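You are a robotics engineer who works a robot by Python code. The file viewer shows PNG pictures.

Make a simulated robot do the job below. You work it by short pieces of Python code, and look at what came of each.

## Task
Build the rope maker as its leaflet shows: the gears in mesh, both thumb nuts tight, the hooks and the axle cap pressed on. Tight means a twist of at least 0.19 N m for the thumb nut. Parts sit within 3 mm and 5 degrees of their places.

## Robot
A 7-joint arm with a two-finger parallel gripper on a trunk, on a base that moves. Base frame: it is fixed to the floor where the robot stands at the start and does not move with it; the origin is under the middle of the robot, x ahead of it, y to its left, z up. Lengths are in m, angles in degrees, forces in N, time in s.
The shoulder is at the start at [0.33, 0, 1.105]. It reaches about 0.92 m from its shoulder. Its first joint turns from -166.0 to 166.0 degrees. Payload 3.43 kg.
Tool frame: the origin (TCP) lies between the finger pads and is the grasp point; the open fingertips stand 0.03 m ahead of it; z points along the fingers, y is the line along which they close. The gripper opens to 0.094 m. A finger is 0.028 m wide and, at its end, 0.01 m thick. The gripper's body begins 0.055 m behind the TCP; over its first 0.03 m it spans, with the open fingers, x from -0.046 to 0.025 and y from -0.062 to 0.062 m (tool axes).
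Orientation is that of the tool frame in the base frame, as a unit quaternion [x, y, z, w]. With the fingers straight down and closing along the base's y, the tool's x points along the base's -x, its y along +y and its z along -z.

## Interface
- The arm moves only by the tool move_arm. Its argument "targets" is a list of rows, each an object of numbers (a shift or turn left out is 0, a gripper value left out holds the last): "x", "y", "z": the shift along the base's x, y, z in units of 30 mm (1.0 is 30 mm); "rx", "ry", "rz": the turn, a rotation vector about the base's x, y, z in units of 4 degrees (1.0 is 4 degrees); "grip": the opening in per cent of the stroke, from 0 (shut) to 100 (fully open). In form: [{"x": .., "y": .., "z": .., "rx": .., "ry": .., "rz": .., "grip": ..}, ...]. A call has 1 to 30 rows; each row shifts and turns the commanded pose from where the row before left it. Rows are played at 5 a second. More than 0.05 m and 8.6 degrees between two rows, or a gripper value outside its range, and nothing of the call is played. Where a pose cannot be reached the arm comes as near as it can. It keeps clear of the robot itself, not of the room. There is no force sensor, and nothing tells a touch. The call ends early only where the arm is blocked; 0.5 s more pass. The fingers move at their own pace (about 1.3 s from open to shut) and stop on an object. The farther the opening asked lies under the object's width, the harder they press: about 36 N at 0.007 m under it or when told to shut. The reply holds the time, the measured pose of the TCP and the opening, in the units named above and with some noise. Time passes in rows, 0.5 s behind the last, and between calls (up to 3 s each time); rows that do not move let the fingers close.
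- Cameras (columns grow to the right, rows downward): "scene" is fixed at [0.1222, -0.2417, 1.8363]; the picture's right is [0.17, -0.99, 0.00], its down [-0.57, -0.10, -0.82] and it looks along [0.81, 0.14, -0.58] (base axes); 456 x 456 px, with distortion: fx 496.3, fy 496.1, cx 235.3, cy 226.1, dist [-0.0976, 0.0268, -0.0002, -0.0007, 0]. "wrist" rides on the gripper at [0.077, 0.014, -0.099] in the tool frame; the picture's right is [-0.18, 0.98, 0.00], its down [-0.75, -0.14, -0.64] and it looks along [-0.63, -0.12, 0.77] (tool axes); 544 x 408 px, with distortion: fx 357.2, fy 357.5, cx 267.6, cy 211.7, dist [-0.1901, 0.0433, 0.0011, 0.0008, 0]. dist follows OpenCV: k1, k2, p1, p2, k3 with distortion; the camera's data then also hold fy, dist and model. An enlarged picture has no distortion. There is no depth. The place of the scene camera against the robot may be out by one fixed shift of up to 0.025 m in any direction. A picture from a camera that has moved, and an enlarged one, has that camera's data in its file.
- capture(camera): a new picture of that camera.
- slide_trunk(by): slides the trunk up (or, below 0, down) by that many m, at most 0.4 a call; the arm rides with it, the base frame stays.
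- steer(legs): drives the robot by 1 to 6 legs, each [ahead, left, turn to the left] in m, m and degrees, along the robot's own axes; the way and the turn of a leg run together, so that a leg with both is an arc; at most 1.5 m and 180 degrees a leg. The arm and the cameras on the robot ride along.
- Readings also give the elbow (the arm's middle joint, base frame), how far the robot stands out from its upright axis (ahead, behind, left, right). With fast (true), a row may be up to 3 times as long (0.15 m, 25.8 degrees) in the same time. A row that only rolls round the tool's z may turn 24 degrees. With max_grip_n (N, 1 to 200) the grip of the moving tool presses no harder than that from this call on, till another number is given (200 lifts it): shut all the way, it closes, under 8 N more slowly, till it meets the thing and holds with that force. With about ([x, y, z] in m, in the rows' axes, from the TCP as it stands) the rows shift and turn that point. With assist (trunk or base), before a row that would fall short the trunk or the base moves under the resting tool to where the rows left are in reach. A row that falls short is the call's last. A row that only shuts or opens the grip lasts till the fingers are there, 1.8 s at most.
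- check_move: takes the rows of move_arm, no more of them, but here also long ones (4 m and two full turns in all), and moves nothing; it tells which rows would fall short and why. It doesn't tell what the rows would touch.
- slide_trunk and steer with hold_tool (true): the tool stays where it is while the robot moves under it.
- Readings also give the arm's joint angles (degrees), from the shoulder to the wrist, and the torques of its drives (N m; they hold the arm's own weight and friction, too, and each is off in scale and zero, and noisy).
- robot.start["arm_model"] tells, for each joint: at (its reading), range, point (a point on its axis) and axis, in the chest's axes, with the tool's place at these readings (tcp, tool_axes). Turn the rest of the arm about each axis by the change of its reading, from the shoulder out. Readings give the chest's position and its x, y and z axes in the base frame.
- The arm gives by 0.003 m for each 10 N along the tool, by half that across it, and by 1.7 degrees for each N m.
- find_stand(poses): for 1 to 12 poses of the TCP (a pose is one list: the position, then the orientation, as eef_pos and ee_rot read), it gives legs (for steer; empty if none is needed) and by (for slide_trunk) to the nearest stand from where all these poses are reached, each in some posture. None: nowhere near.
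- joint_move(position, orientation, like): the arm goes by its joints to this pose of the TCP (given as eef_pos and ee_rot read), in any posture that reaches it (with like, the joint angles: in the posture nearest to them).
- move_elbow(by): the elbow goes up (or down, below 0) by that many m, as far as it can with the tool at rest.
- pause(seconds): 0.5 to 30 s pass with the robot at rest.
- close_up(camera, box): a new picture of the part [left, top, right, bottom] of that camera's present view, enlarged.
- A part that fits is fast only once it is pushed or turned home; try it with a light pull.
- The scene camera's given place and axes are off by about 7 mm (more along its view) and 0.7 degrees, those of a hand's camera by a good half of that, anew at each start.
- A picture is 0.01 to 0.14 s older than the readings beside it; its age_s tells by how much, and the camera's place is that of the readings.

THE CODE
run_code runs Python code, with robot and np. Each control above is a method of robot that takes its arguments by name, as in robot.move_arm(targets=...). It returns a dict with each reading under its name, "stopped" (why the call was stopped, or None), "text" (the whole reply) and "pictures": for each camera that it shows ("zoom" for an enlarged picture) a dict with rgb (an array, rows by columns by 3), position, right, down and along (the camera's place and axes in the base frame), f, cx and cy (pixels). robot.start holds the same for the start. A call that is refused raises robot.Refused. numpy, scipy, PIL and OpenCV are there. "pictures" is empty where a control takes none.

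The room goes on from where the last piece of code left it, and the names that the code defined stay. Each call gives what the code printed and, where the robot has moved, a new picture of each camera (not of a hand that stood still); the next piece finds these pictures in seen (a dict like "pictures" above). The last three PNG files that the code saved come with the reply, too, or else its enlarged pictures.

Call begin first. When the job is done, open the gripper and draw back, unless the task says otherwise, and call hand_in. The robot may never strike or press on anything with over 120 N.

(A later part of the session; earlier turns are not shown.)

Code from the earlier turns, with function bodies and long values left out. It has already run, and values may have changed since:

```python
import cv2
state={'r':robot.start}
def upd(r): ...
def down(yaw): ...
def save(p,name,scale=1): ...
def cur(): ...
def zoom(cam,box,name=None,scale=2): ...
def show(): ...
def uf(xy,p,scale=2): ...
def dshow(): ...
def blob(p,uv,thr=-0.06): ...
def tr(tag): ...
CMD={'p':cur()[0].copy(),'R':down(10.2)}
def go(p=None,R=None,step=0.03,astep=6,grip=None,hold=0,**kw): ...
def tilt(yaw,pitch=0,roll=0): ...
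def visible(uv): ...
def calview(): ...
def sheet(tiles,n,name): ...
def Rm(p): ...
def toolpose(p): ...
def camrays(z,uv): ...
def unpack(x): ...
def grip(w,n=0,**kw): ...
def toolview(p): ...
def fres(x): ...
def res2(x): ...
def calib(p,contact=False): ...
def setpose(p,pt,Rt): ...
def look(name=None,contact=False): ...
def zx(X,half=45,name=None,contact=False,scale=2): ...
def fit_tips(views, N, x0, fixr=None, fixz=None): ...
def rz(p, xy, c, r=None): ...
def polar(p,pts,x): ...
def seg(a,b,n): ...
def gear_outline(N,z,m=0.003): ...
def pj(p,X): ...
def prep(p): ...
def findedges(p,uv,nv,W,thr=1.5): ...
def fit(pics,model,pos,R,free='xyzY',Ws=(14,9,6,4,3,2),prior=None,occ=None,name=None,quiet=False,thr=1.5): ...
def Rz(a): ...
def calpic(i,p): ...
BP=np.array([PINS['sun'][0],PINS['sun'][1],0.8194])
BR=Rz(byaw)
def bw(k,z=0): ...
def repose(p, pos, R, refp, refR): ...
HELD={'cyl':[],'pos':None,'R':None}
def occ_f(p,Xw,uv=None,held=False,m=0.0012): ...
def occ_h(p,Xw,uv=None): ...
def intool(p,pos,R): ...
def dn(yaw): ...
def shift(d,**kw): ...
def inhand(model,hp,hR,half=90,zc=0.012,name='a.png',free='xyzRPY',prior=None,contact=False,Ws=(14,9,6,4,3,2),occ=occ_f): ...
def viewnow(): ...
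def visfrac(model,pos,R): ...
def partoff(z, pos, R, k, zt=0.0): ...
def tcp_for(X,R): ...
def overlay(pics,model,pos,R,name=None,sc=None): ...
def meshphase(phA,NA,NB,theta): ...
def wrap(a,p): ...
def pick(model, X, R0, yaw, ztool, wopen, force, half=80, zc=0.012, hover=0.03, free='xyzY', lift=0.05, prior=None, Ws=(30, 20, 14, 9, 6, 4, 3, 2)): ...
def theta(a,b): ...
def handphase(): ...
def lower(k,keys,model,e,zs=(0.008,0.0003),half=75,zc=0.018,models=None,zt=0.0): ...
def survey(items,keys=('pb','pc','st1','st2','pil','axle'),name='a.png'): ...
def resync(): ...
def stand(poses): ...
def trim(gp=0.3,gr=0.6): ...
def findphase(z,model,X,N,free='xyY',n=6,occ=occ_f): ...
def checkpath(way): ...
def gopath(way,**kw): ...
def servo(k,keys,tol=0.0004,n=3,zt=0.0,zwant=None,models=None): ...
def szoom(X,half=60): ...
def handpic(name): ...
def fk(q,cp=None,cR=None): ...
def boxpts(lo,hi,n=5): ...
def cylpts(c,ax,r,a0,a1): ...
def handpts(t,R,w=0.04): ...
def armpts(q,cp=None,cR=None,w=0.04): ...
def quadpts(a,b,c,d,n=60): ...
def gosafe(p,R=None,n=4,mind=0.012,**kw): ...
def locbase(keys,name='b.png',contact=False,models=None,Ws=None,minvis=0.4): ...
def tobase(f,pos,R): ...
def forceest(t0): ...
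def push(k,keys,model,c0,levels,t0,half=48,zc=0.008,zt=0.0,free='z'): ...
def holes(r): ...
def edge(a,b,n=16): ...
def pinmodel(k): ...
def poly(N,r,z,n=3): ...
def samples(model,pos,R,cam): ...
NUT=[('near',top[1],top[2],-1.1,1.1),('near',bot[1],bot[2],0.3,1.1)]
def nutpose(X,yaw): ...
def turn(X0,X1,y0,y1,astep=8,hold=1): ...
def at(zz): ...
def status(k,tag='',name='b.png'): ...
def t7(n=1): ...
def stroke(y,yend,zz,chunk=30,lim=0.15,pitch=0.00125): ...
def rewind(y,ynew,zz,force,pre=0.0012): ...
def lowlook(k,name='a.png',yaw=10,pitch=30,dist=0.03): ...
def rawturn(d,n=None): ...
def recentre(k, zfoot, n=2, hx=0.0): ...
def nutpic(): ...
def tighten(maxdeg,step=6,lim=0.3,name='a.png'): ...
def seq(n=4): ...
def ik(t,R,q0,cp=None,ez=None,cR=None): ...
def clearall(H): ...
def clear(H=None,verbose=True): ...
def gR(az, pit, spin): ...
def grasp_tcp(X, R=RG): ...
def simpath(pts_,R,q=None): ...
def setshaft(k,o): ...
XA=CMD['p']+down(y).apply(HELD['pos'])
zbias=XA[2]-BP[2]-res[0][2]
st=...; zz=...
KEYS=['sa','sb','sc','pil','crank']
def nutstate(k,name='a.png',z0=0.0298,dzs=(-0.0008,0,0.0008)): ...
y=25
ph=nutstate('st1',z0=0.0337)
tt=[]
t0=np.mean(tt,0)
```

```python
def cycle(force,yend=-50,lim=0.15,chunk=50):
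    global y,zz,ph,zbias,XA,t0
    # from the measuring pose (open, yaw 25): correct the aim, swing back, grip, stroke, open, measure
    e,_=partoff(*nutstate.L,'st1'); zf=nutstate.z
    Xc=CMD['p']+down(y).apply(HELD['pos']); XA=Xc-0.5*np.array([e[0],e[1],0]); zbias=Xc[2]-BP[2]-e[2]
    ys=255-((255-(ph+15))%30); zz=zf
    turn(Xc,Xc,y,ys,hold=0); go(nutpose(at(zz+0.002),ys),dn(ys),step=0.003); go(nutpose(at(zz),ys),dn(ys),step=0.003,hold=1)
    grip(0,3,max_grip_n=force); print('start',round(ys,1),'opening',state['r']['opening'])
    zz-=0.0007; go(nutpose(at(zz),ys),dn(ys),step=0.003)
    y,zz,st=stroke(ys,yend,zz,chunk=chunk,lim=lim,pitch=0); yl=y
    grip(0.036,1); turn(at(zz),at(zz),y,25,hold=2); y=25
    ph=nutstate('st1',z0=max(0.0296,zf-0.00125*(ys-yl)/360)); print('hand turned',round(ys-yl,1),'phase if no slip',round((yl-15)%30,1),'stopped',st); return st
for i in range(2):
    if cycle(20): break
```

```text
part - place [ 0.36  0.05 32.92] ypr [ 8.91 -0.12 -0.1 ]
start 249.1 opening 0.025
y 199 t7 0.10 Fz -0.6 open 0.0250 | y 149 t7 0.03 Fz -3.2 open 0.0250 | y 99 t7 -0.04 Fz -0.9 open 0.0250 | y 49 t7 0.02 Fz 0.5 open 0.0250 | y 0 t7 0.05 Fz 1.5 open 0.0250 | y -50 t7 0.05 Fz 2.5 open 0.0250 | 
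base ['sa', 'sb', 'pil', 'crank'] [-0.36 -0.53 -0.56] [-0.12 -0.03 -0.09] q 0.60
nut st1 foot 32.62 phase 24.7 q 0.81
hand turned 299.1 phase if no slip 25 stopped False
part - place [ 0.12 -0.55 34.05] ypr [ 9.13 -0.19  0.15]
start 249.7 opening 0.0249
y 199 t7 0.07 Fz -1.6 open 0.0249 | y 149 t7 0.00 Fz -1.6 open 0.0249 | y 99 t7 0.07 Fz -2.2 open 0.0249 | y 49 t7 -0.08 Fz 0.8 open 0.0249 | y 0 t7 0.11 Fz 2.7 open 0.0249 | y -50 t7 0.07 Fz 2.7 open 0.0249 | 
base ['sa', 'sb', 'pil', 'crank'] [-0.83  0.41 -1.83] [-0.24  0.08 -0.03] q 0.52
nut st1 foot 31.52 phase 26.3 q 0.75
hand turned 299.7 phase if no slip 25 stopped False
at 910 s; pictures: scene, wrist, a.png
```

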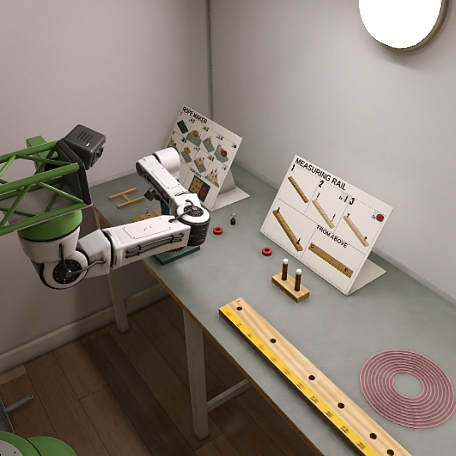

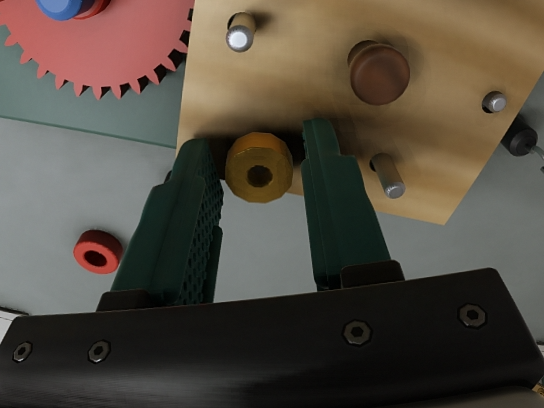

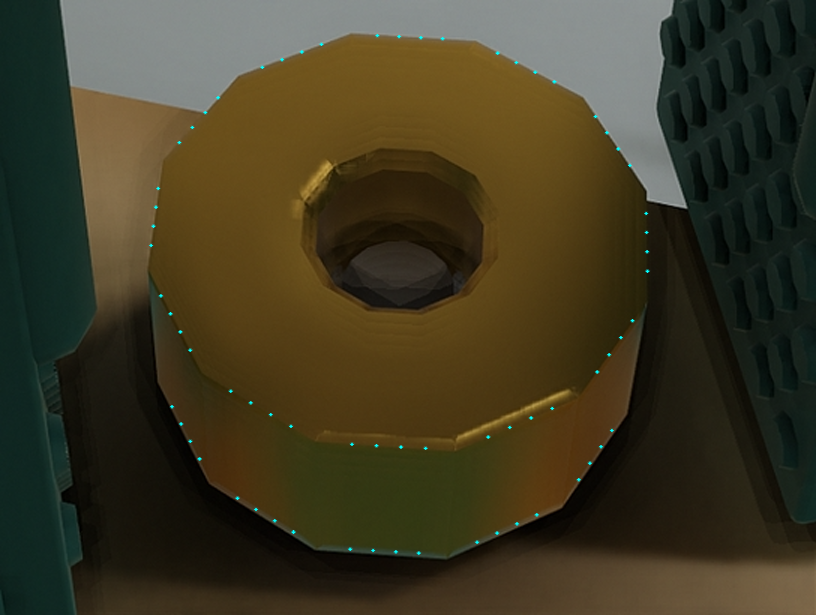

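```python
st=cycle(16,chunk=40)
if not st and nutstate.z>0.0299: st=cycle(14,chunk=25)
```

```text
part - place [ 0.33  0.43 31.56] ypr [ 9.4  -0.08  0.13]
start 251.3 opening 0.0245
y 211 t7 0.02 Fz -2.8 open 0.0245 | y 171 t7 -0.03 Fz -1.3 open 0.0245 | y 131 t7 0.02 Fz -1.6 open 0.0245 | y 91 t7 0.12 Fz -1.0 open 0.0245 | y 51 t7 0.02 Fz -1.2 open 0.0246 | y 11 t7 0.06 Fz 1.1 open 0.0246 | y -28 t7 -0.02 Fz 1.2 open 0.0246 | y -50 t7 -0.10 Fz 1.5 open 0.0246 | 
base ['sa', 'sb', 'pil', 'crank'] [ 0.59  0.78 -2.17] [-0.28 -0.11 -0.15] q 0.54
nut st1 foot 30.74 phase 24.4 q 0.82
hand turned 301.3 phase if no slip 25 stopped False
part - place [-0.48 -0.15 31.07] ypr [ 9.18 -0.15  0.36]
start 249.4 opening 0.0253
y 224 t7 0.06 Fz -3.2 open 0.0253 | y 199 t7 0.04 Fz -1.4 open 0.0253 | y 174 t7 0.06 Fz -2.1 open 0.0253 | y 149 t7 0.05 Fz -1.9 open 0.0253 | y 124 t7 -0.03 Fz -2.6 open 0.0253 | y 99 t7 0.07 Fz -1.0 open 0.0253 | y 74 t7 0.10 Fz -1.6 open 0.0249 | y 49 t7 0.17 Fz -1.7 open 0.0250 | mean 0.07
y 24 t7 0.13 Fz 0.7 open 0.0250 | y 0 t7 0.20 Fz 1.5 open 0.0249 | mean 0.092
y -25 t7 0.12 Fz 0.0 open 0.0248 | y -50 t7 0.18 Fz -0.6 open 0.0253 | mean 0.078

base ['sa', 'sb', 'pil', 'crank'] [-0.57  0.16 -2.03] [-0.18 -0.08 -0.04] q 0.56
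nut st1 foot 29.93 phase 24.4 q 0.82
hand turned 299.4 phase if no slip 25 stopped False
at 964 s; pictures: scene, wrist, a.png
```

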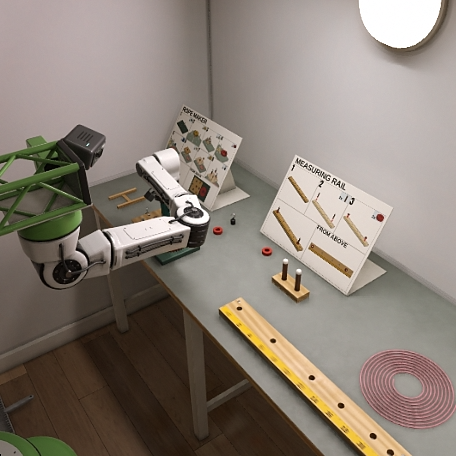

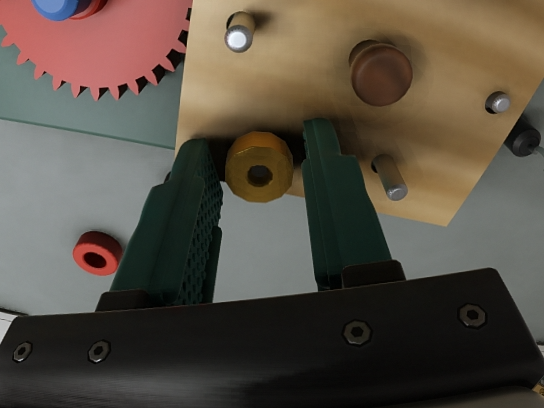

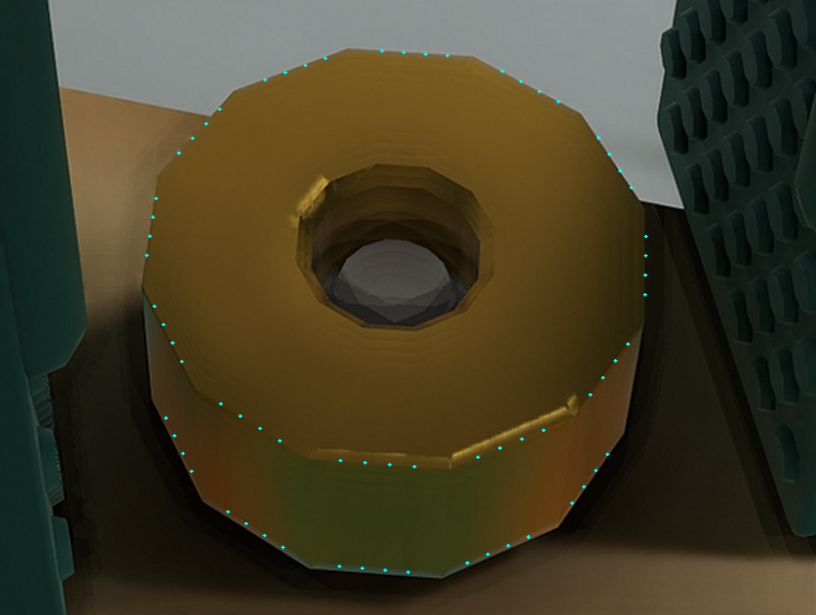

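```python
def nutphase(hp,g):
    pt,Rt=cur(); z=zx(pt+Rt.apply(hp-[0,0,0.01]),55,contact=True); best=None
    for a in (-10,0,10):
        p_,R_=fit(z,NUT,z['tp']+z['tR'].apply(hp),Rz(g+a),free='xyY',Ws=(9,6,4,3,2),quiet=True,occ=occ_f)
        if best is None or fit.q>best[0]: best=(fit.q,p_,R_)
    a=best[2].as_euler('ZYX',degrees=True)[0]; return g+((a-g+15)%30-15),best[0]
def finish(k,ytop,deg,step=5):
    global y,XA,zbias,ph
    e,_=partoff(*nutstate.L,k); zf=nutstate.z
    Xc=CMD['p']+down(y).apply(HELD['pos']); XA=Xc-0.5*np.array([e[0],e[1],0]); zbias=Xc[2]-BP[2]-e[2]
    ys=ytop-((ytop-(ph+15))%30); zz=zf-0.0012
    turn(Xc,Xc,y,ys,hold=0); go(nutpose(at(zz+0.002),ys),dn(ys),step=0.003); go(nutpose(at(zz),ys),dn(ys),step=0.003,hold=1)
    print('idle t7',np.round(seq(4),2))
    grip(0,3,max_grip_n=200); hp=HELD['pos']-[0,0,0.0012]; g,q=nutphase(hp,ph); g0=g; print('start',round(ys,1),'opening',state['r']['opening'],'phase',round(g,1),round(q,2))
    y=ys
    for i in range(int(deg/step)):
        rawturn(-step); y-=step; s=seq(3); g,q=nutphase(hp,g-step/2)
        print('hand %d nut %.1f (q %.2f) t7'%(ys-y,g0-g,q),np.round(s,2),'open',state['r']['opening'])
    return ys
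ys=finish('st1',130,100)
```

```text
part - place [ 0.76  0.59 29.54] ypr [ 9.33 -0.18  0.15]
idle t7 [ 0.   -0.01  0.03  0.  ]
start 129.4 opening 0.0246 phase 25.7 0.58
hand 5 nut 4.2 (q 0.59) t7 [0.18 0.15 0.12] open 0.0246
hand 10 nut 4.5 (q 0.60) t7 [0.13 0.12 0.07] open 0.0247
hand 15 nut 5.6 (q 0.57) t7 [0.2  0.14 0.07] open 0.0247
hand 20 nut 7.9 (q 0.53) t7 [0.25 0.11 0.09] open 0.0247
hand 25 nut 12.9 (q 0.53) t7 [0.23 0.06 0.  ] open 0.0247
hand 30 nut 17.7 (q 0.59) t7 [0.21 0.18 0.11] open 0.0247
hand 35 nut 21.7 (q 0.56) t7 [0.24 0.22 0.12] open 0.0245
hand 40 nut 26.8 (q 0.54) t7 [0.32 0.12 0.04] open 0.0245
hand 45 nut 30.3 (q 0.50) t7 [0.33 0.1  0.07] open 0.0243
hand 50 nut 36.7 (q 0.50) t7 [0.35 0.19 0.18] open 0.0246
hand 55 nut 43.9 (q 0.39) t7 [0.27 0.21 0.09] open 0.0242
hand 60 nut 53.2 (q 0.31) t7 [0.31 0.24 0.14] open 0.0243
hand 65 nut 55.8 (q 0.31) t7 [0.22 0.24 0.18] open 0.0243
hand 70 nut 70.6 (q 0.21) t7 [0.22 0.17 0.13] open 0.0243
hand 75 nut 71.8 (q 0.46) t7 [0.32 0.21 0.18] open 0.0245
hand 80 nut 75.1 (q 0.46) t7 [0.36 0.23 0.18] open 0.0246
hand 85 nut 74.5 (q 0.52) t7 [0.27 0.25 0.16] open 0.025
hand 90 nut 75.2 (q 0.56) t7 [0.25 0.19 0.17] open 0.025
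hand 95 nut 63.5 (q 0.34) t7 [0.17 0.17 0.13] open 0.0249
hand 100 nut 75.7 (q 0.52) t7 [0.18 0.02 0.06] open 0.0247
at 1002 s; pictures: scene, wrist, 1734_zoom.png, 1738_zoom.png, 1742_zoom.png
```

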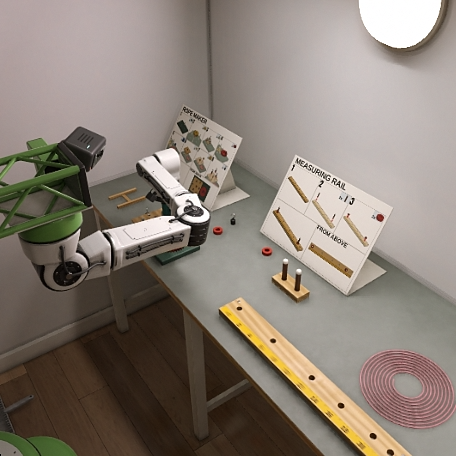

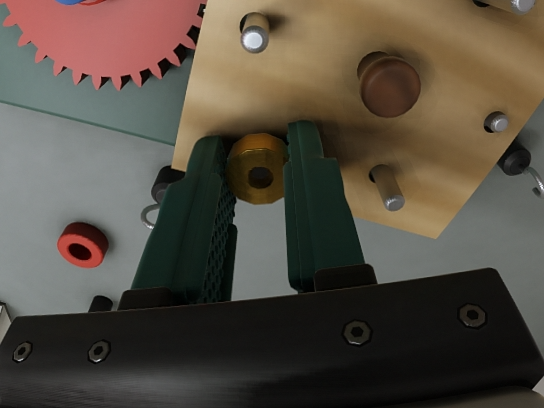

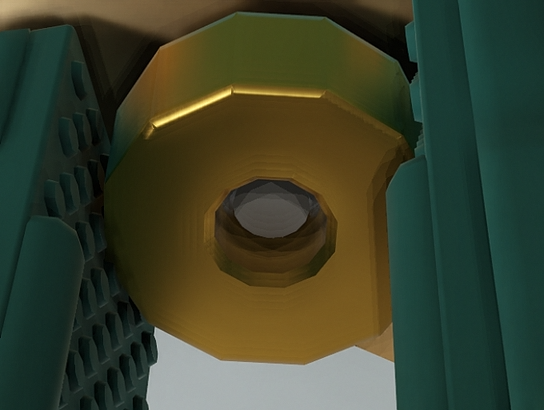

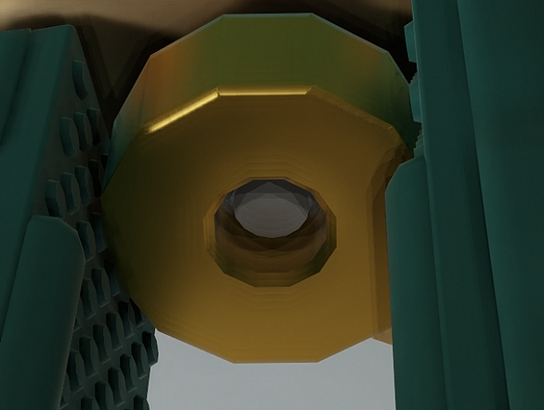

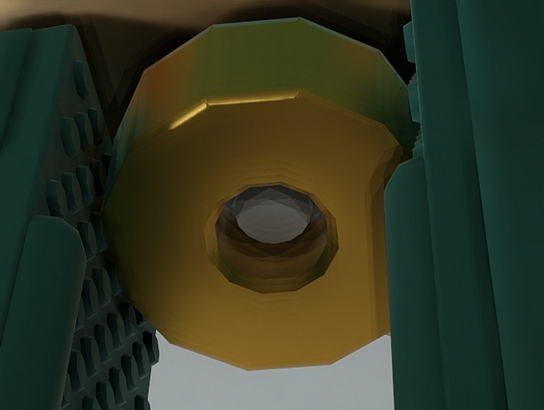

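```python
grip(0.036,2); Xc=CMD['p']+down(y).apply(HELD['pos']); turn(Xc,Xc,y,25,hold=2); y=25
ph=nutstate('st1',z0=0.0297)
ys=finish('st1',45,50)
grip(0.036,2); Xc=CMD['p']+down(y).apply(HELD['pos']); turn(Xc,Xc,y,25,hold=2); y=25
ph=nutstate('st1',z0=0.0297)
```

```text
base ['sa', 'sb', 'pil', 'crank'] [-0.74  0.48 -1.32] [-0.1   0.1  -0.02] q 0.50
nut st1 foot 29.57 phase 9.5 q 0.61
part - place [ 1.06  0.14 28.41] ypr [ 9.13 -0.04  0.08]
idle t7 [-0.02  0.05  0.04  0.04]
start 24.5 opening 0.0246 phase 9.6 0.54
hand 5 nut 0.0 (q 0.57) t7 [0.3  0.22 0.11] open 0.0246
hand 10 nut 2.3 (q 0.54) t7 [0.26 0.21 0.12] open 0.0246
hand 15 nut 1.8 (q 0.49) t7 [0.16 0.13 0.16] open 0.0243
hand 20 nut 2.1 (q 0.57) t7 [0.29 0.14 0.12] open 0.0246
hand 25 nut 3.1 (q 0.49) t7 [0.36 0.12 0.08] open 0.0243
hand 30 nut 4.3 (q 0.51) t7 [0.3  0.19 0.14] open 0.0246
hand 35 nut 5.6 (q 0.48) t7 [0.2  0.09 0.13] open 0.025
hand 40 nut 3.7 (q 0.55) t7 [0.19 0.11 0.16] open 0.0247
hand 45 nut 5.6 (q 0.45) t7 [0.15 0.15 0.07] open 0.0247
hand 50 nut 6.0 (q 0.49) t7 [0.33 0.08 0.12] open 0.0246
base ['sa', 'sb', 'pil', 'crank'] [-0.47 -0.06  0.75] [-0.25  0.05  0.03] q 0.53
nut st1 foot 29.41 phase 3.5 q 0.78
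at 1026 s; pictures: scene, wrist, a.png
```

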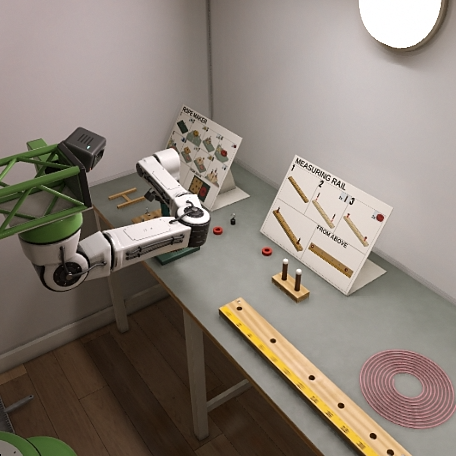

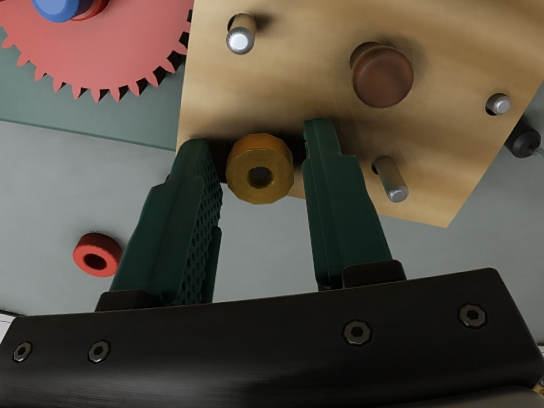

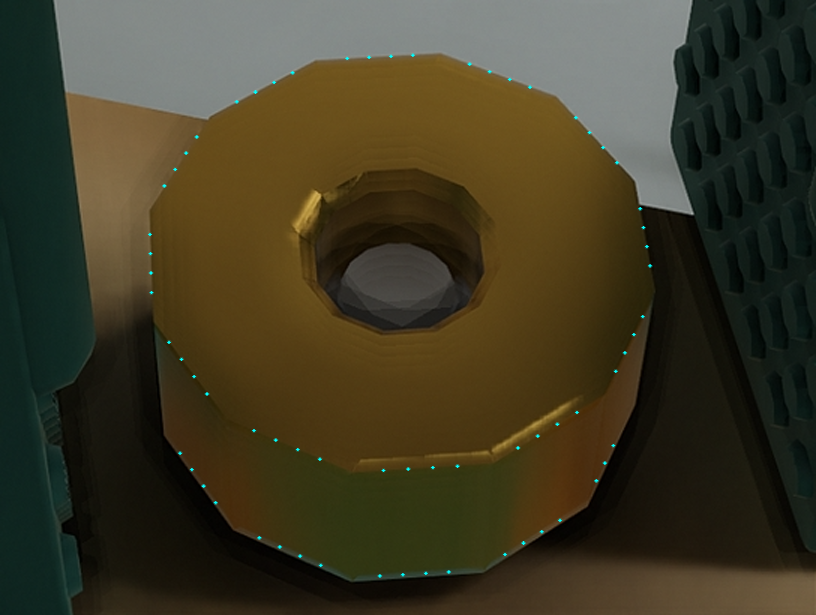

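```python
shift([0,0,0.045],step=0.015)
go(nutpose(bw('st2',0.075),25),dn(25),step=0.02,hold=2)
L=locbase(KEYS,minvis=0.3,name='b.png'); e,_=partoff(*L,'st2')
shift([-e[0],-e[1],0.045-e[2]],step=0.01,hold=2)
ph=nutstate('st2',z0=0.0296); e,_=partoff(*nutstate.L,'st2')
```

```text
base ['sa', 'crank'] [ 1.28 -0.29  0.28] [-0.27 -0.07 -0.12] q 0.65
part - place [ 0.14 -1.22 78.5 ] ypr [ 9.2  -0.08  0.24]
base ['crank'] [-0.73  0.36 -1.73] [-0.16 -0.04  0.04] q 0.61
nut st2 foot 29.28 phase 7.1 q 0.66
part - place [ 0.7   0.49 44.3 ] ypr [ 9.2  -0.01  0.17]
at 1030 s; pictures: scene, wrist, b.png, a.png
```

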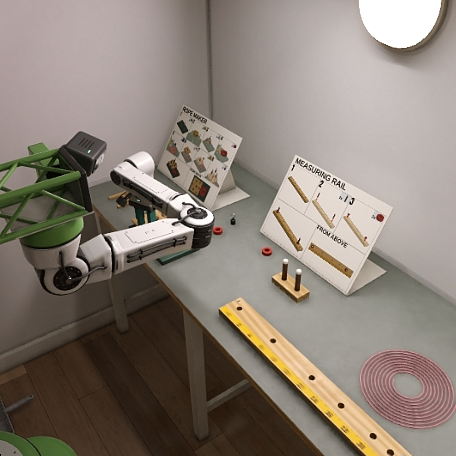

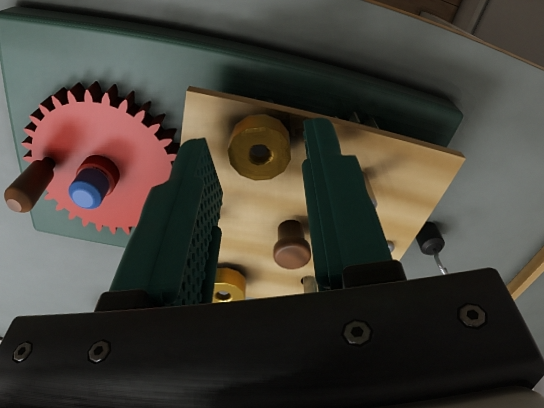

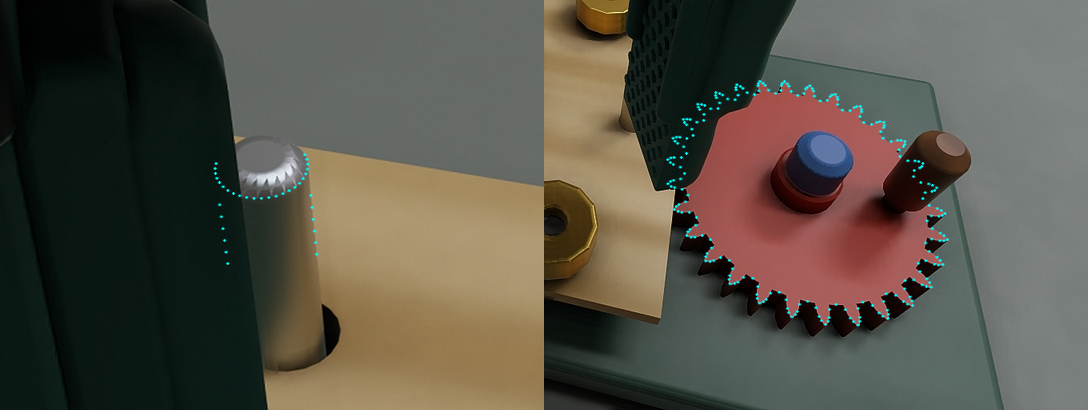

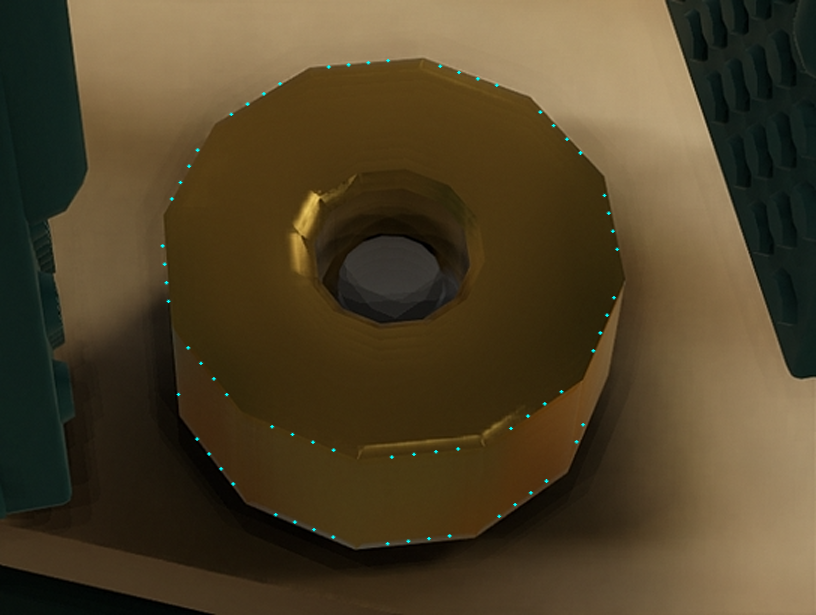

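```python
shift([-e[0]*0.7,-e[1]*0.7,0.030-e[2]],step=0.005,hold=2)
ph=nutstate('st2',z0=0.0296)
ys=finish('st2',45,50)
grip(0.036,2); Xc=CMD['p']+down(y).apply(HELD['pos']); turn(Xc,Xc,y,25,hold=2); y=25
ph=nutstate('st2',z0=0.0296)
```

```text
base ['crank'] [-1.07  0.45 -1.44] [-0.18 -0.01  0.05] q 0.60
nut st2 foot 29.42 phase 4.0 q 0.66
part - place [ 0.74  0.06 29.58] ypr [9.2  0.04 0.21]
idle t7 [-0.04  0.03 -0.05  0.  ]
start 19.0 opening 0.0249 phase 5.3 0.6
hand 5 nut 0.2 (q 0.52) t7 [0.15 0.16 0.1 ] open 0.0246
hand 10 nut 0.1 (q 0.49) t7 [0.22 0.1  0.1 ] open 0.0244
hand 15 nut 2.3 (q 0.50) t7 [0.33 0.23 0.22] open 0.0243
hand 20 nut 1.5 (q 0.50) t7 [0.31 0.17 0.13] open 0.0246
hand 25 nut 2.3 (q 0.49) t7 [0.21 0.2  0.16] open 0.0246
hand 30 nut 3.5 (q 0.46) t7 [0.23 0.15 0.03] open 0.0243
hand 35 nut 4.3 (q 0.52) t7 [0.22 0.07 0.14] open 0.0246
hand 40 nut 4.6 (q 0.57) t7 [0.3  0.16 0.17] open 0.0246
hand 45 nut 6.0 (q 0.51) t7 [0.3  0.23 0.16] open 0.0247
hand 50 nut 5.0 (q 0.50) t7 [0.28 0.22 0.14] open 0.0249
base ['crank'] [ 1.59 -0.19  1.38] [-0.3  -0.05  0.06] q 0.61
nut st2 foot 29.28 phase 28.8 q 0.57
at 1054 s; pictures: scene, wrist, a.png
```

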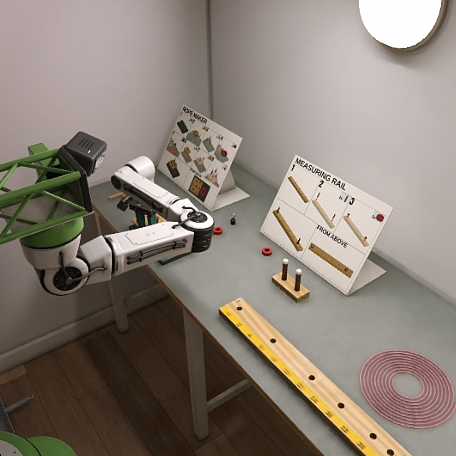

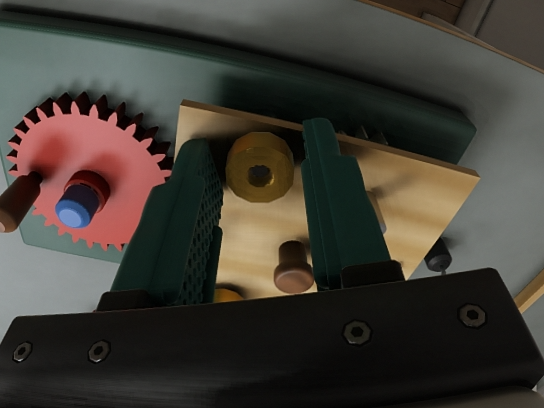

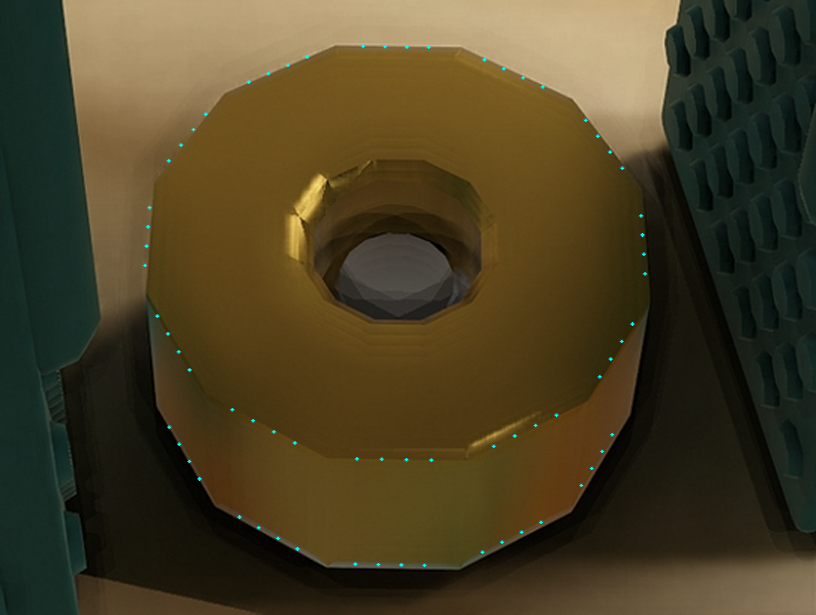

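```python
def finish2(k,ytop,deg):
    global y,XA,zbias,ph
    e,_=partoff(*nutstate.L,k); zf=nutstate.z; p0=ph
    Xc=CMD['p']+down(y).apply(HELD['pos']); XA=Xc-0.5*np.array([e[0],e[1],0]); zbias=Xc[2]-BP[2]-e[2]
    ys=ytop-((ytop-(ph+15))%30); zz=zf-0.0012
    turn(Xc,Xc,y,ys,hold=0); go(nutpose(at(zz+0.002),ys),dn(ys),step=0.003); go(nutpose(at(zz),ys),dn(ys),step=0.003,hold=1)
    grip(0,3,max_grip_n=200); y=ys
    rawturn(-deg); y-=deg; print('t7',np.round(seq(3),2),'open',state['r']['opening'])
    grip(0.036,2); Xc=CMD['p']+down(y).apply(HELD['pos']); turn(Xc,Xc,y,25,hold=2); y=25
    ph=nutstate(k,z0=0.0294); print('turned (mod 30)',round((p0-ph)%30,1))
finish2('st2',45,32)
```

```text
part - place [ 0.94  0.06 28.7 ] ypr [ 9.54 -0.12  0.16]
off by [ 0.7 -0.1  4. ] 0.29
t7 [0.21 0.14 0.18] open 0.0247
base ['crank'] [0.06 0.18 1.57] [-0.27 -0.06  0.02] q 0.59
nut st2 foot 29.15 phase 29.4 q 0.56
turned (mod 30) 29.5
at 1062 s; pictures: scene, wrist, a.png
```

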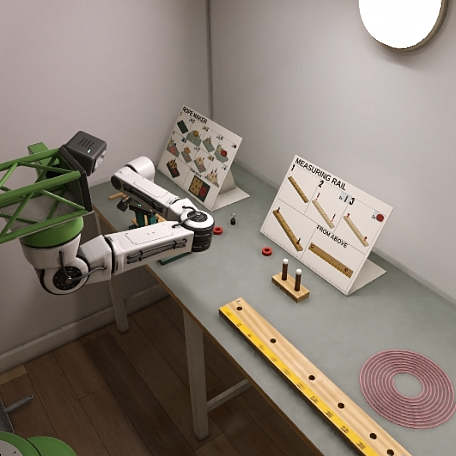

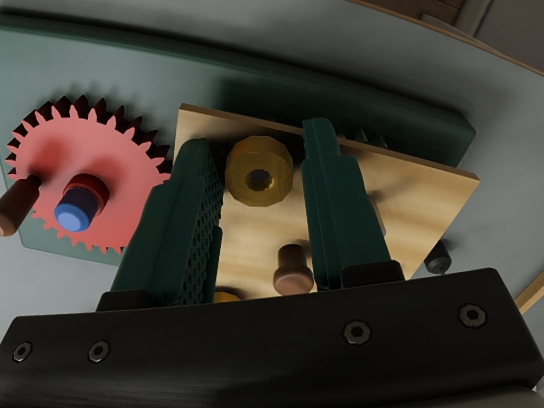

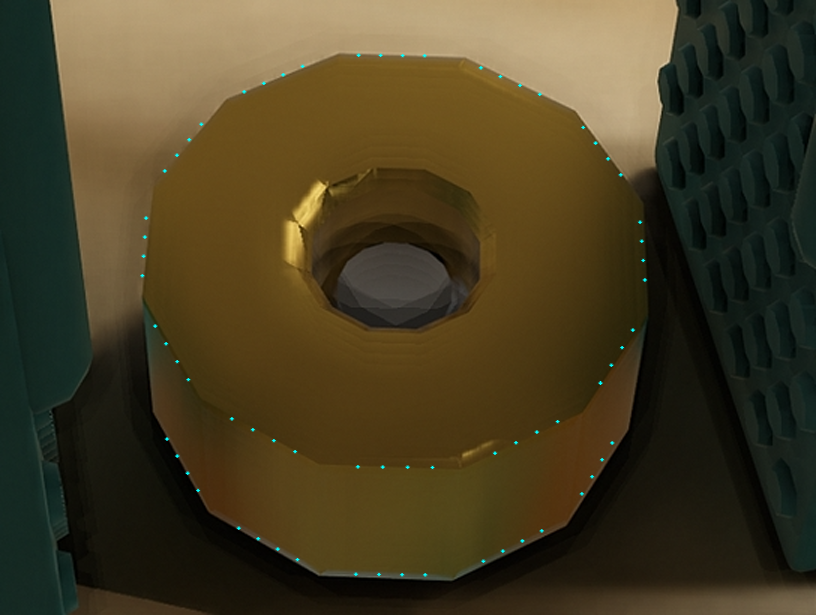

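```python
nutstate.z=0.0300
finish2('st2',45,16); e,_=partoff(*nutstate.L,'st2'); show(); print(CMD['p'])
```

```text
part - place [-0.08  0.11 27.23] ypr [9.53 0.01 0.2 ]
t7 [0.24 0.22 0.  ] open 0.0241
base ['crank'] [0.33 0.81 1.13] [-0.23 -0.08  0.01] q 0.59
nut st2 foot 29.21 phase 27.0 q 0.57
turned (mod 30) 2.4
part - place [ 0.25 -0.3  29.2 ] ypr [9.44 0.16 0.09]
t 1069.1 tcp [0.7789 1.2227 0.8814] ypr [25.19  0.11 -0.02] open 0.0365 q [3.8, 79.6, -86.3, 110.8, 81.6, -97.1, 81.1] elb [0.773 0.883 1.054] chest [0.407 0.867 1.116]
[0.778  1.2229 0.8797]
at 1069 s; pictures: scene, wrist, a.png
```

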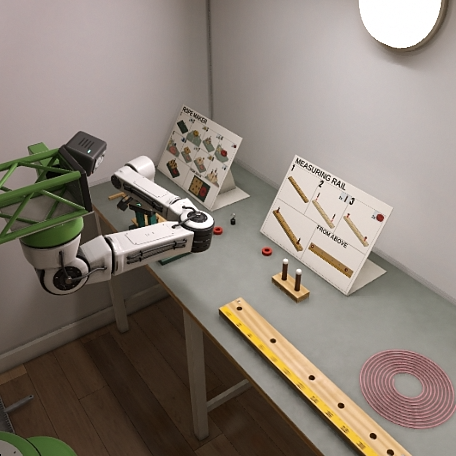

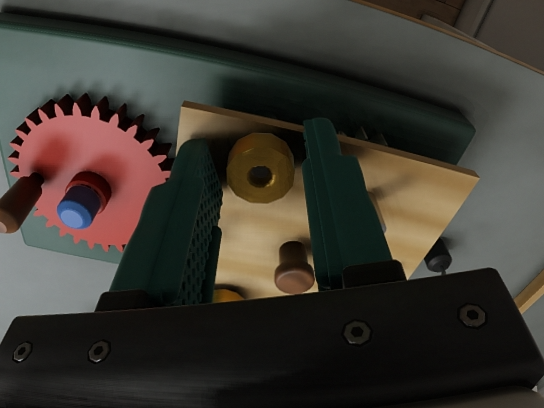

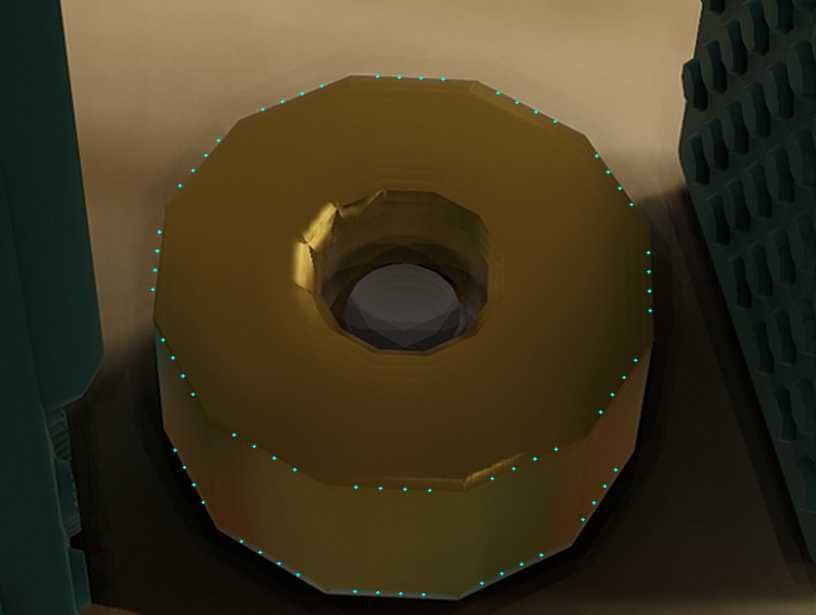

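```python
shift([0,0,0.06],step=0.015); HELD['pos']=None
import os; print(os.getcwd(), [f for f in os.listdir('.') if not f[0].isdigit()][:60])
Xl=np.array([1.13,1.46,0.93]); R=tilt(25,62); T=Xl-R.apply([0,0,0.25])+[0,0,0.06]; print(T)
gopath([([0.82,1.25,1.0],dn(25)),(T,R)],grip=100); shift([0,0,0],hold=2); show(); clear()
```

```text
/workdir/runs/start0 ['now.json', '.link', 's0.png', '.new', 'floor.png', 'a.png', 'top.png', '.mark', 'c.png', 'top2.png', '.shown', 's2.png', 's1.png', 'printed.txt', 'w0.png', 'pics', 'w1.png', 'b.png']
[0.9299 1.3667 1.1074]
4 every row is in reach
off by [ 2.6 -0.2  3.4] 0.42
t 1075.2 tcp [0.9309 1.3679 1.1097] ypr [ 25.24 -62.17   0.22] open 0.094 q [-7.0, 101.5, -94.5, 94.4, 38.6, -74.4, 87.9] elb [0.763 0.948 1.172] chest [0.407 0.866 1.1  ]
[(213, 'fingers', 'rope'), (229, 'upper', 'table'), (250, 'camera', 'table'), (290, 'body', 'rope')]
at 1075 s; pictures: scene, wrist
```

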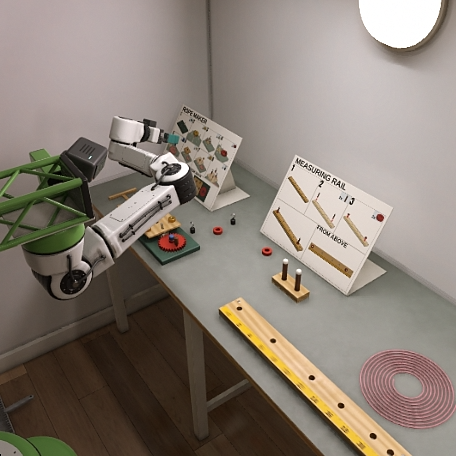

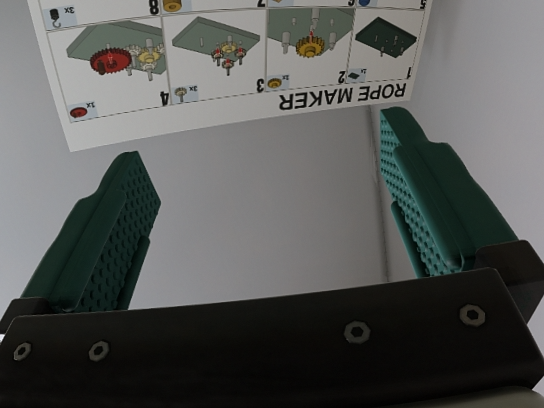

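```python
gopath([([0.95,1.37,1.03],tilt(15,30))]); shift([0,0,0],hold=3); clear()
p=look('a.png')
z=zx([1.135,1.31,0.93],70,name='b.png'); z=zx([1.085,1.46,0.85],80,name='c.png')
```

```text
2 every row is in reach
[(161, 'fingers', 'rope'), (227, 'body', 'rope'), (233, 'upper', 'table'), (248, 'camera', 'table')]
at 1078 s; pictures: scene, wrist, a.png, b.png, c.png
```

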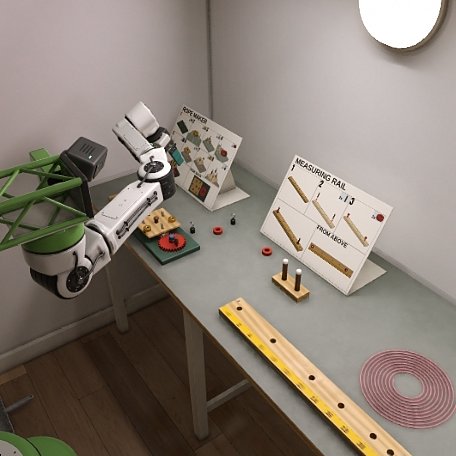

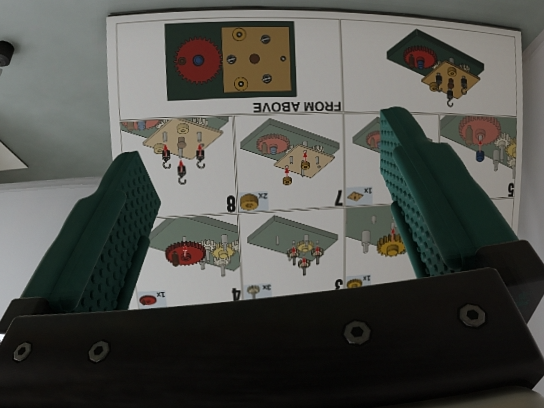

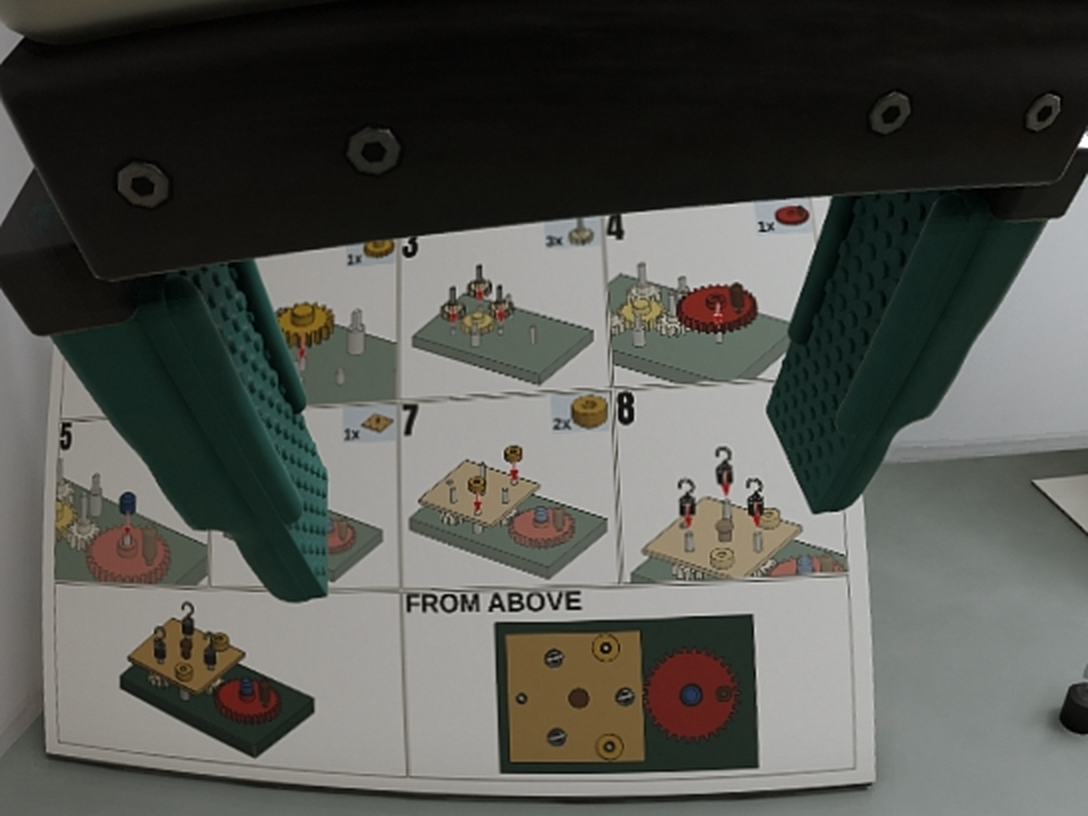

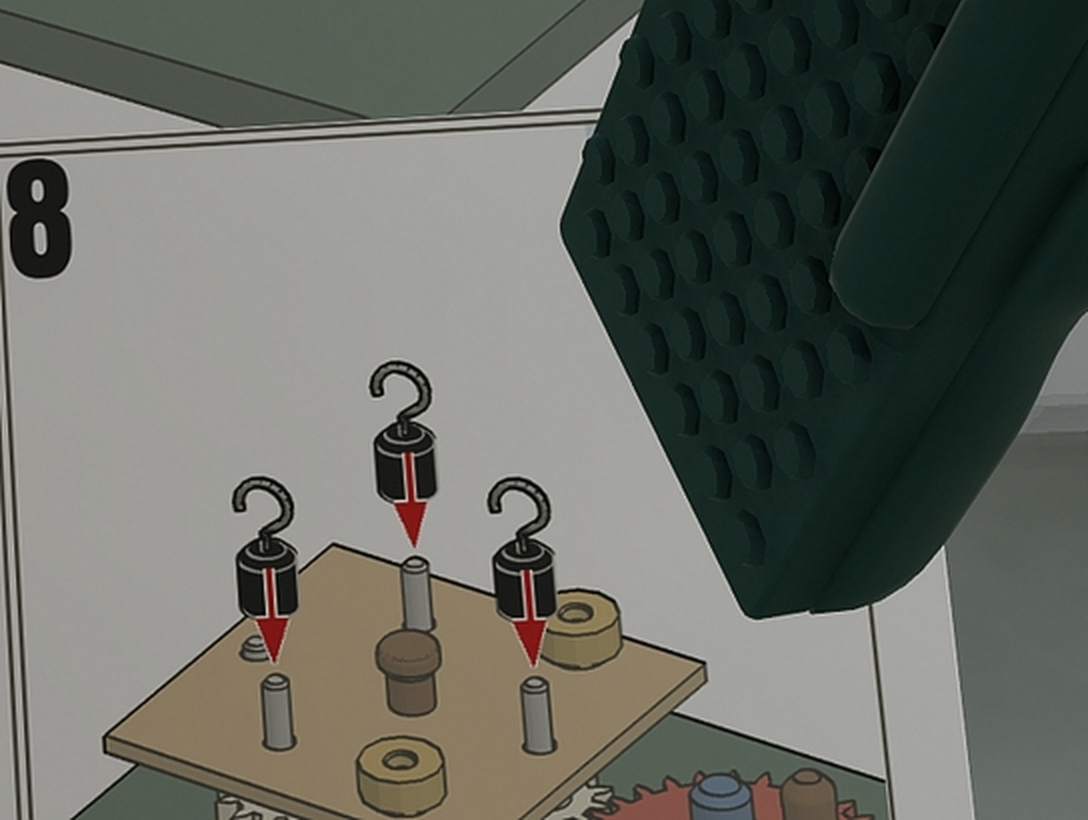

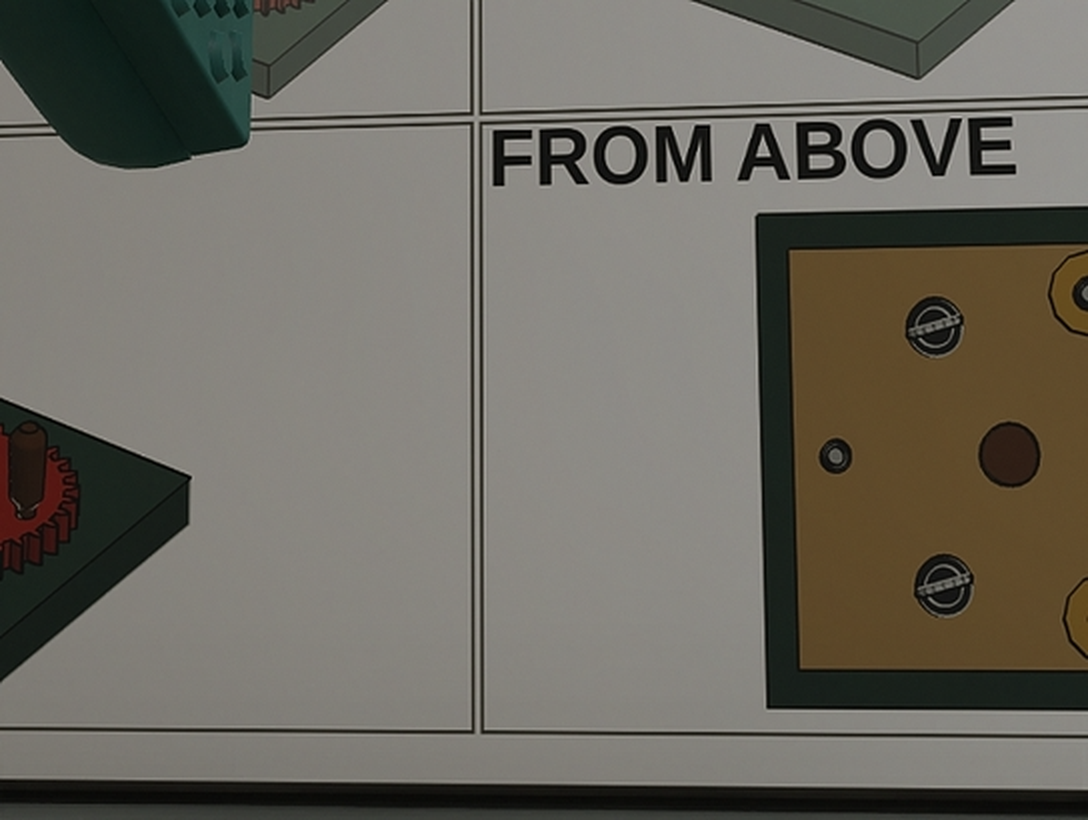

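```python
z=zoom('wrist',[405,40,495,112]); save(z['rgb'][::-1,::-1],'a.png',2)
z=zoom('wrist',[205,20,305,98]); save(z['rgb'][::-1,::-1],'b.png',2)
```

```text
at 1078 s; pictures: a.png, b.png
```

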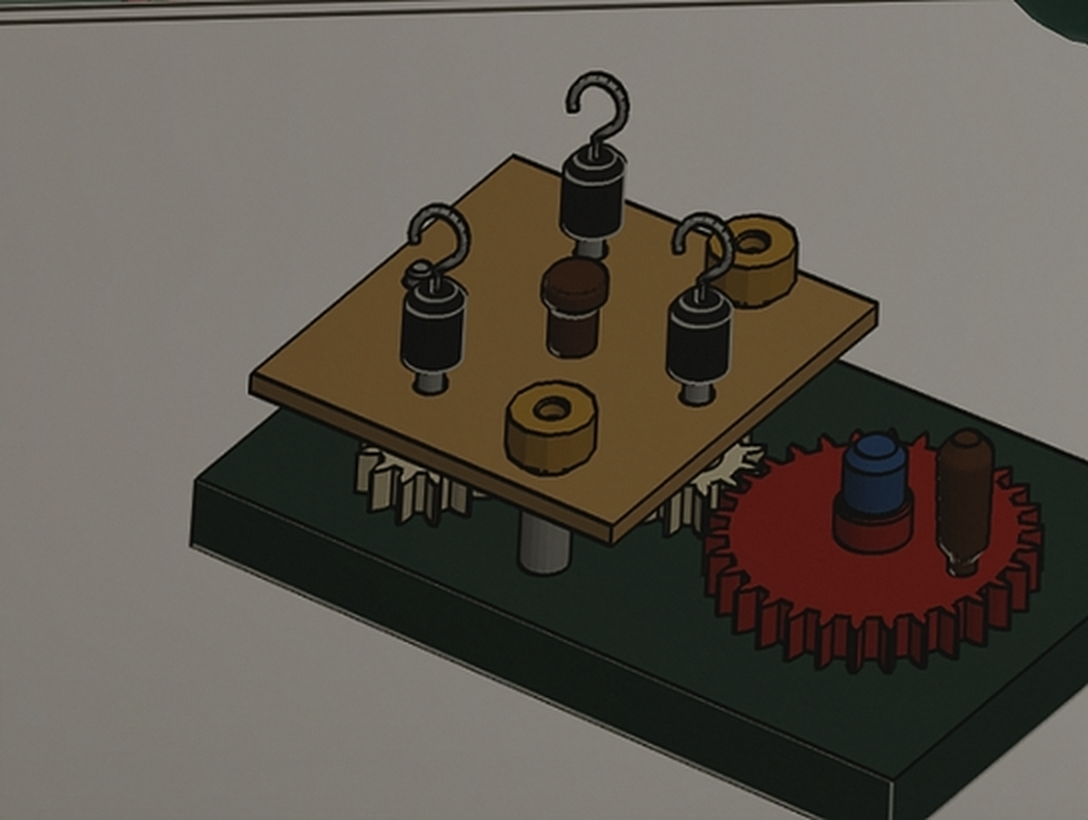

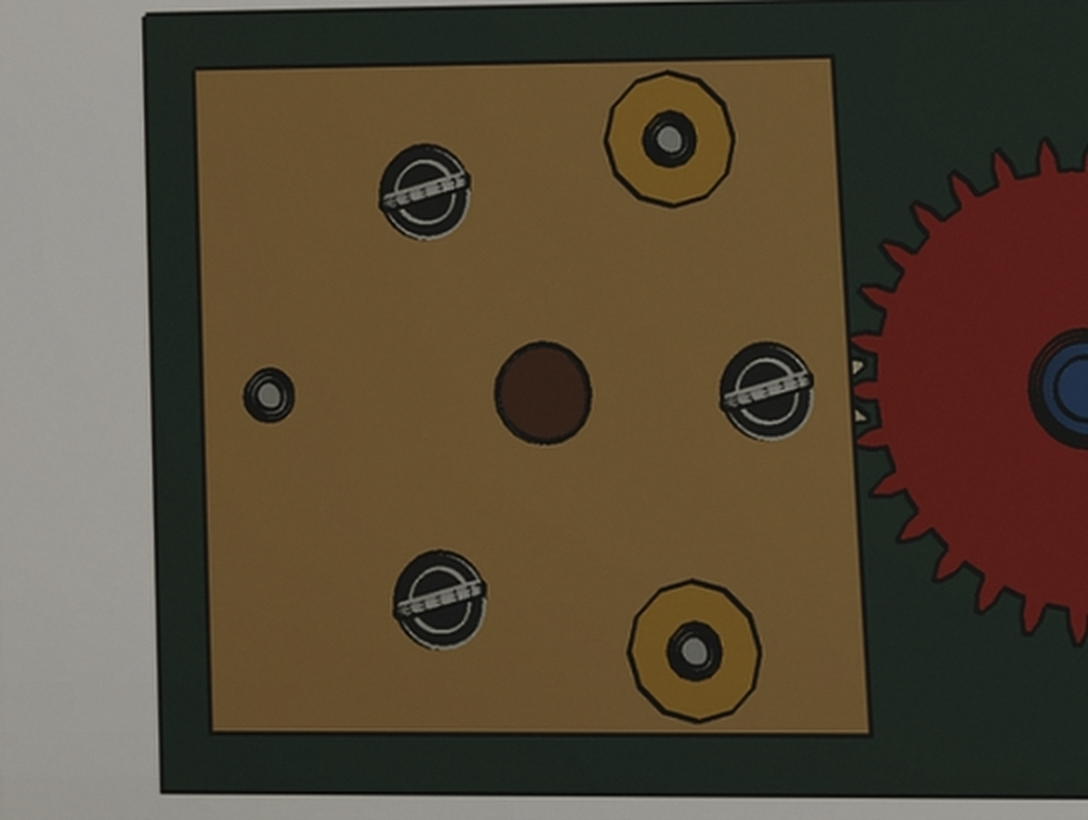

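```python
XH=np.array([0.935,1.185,0.7988])
gopath([([0.93,1.25,1.0],dn(20)),([0.945,1.185,0.93],dn(20))],grip=55); shift([0,0,0],hold=2); clear()
hv=[]
for yw,d in [(20,(0.01,0)),(90,(0,0.0)),(170,(0.0,0))]:
    go([XH[0]+d[0],XH[1]+d[1],0.915],dn(yw),hold=3); hv.append(zx(XH+[0,0,0.022],60))
sheet([cv2.resize(z['rgb'][::-1,::-1],(544,408)) for z in hv],2,'a.png'); print([z['rgb'].shape for z in hv]); clear()
```

```text
3 every row is in reach
[(152, 'fingers', 'rope'), (164, 'body', 'rope'), (189, 'body', 'table'), (193, 'flange', 'rope')]
[(410, 544, 3), (410, 544, 3), (410, 544, 3)]
[(138, 'fingers', 'rope'), (139, 'camera', 'rope'), (161, 'body', 'rope'), (172, 'body', 'table')]
at 1089 s; pictures: scene, wrist, a.png
```

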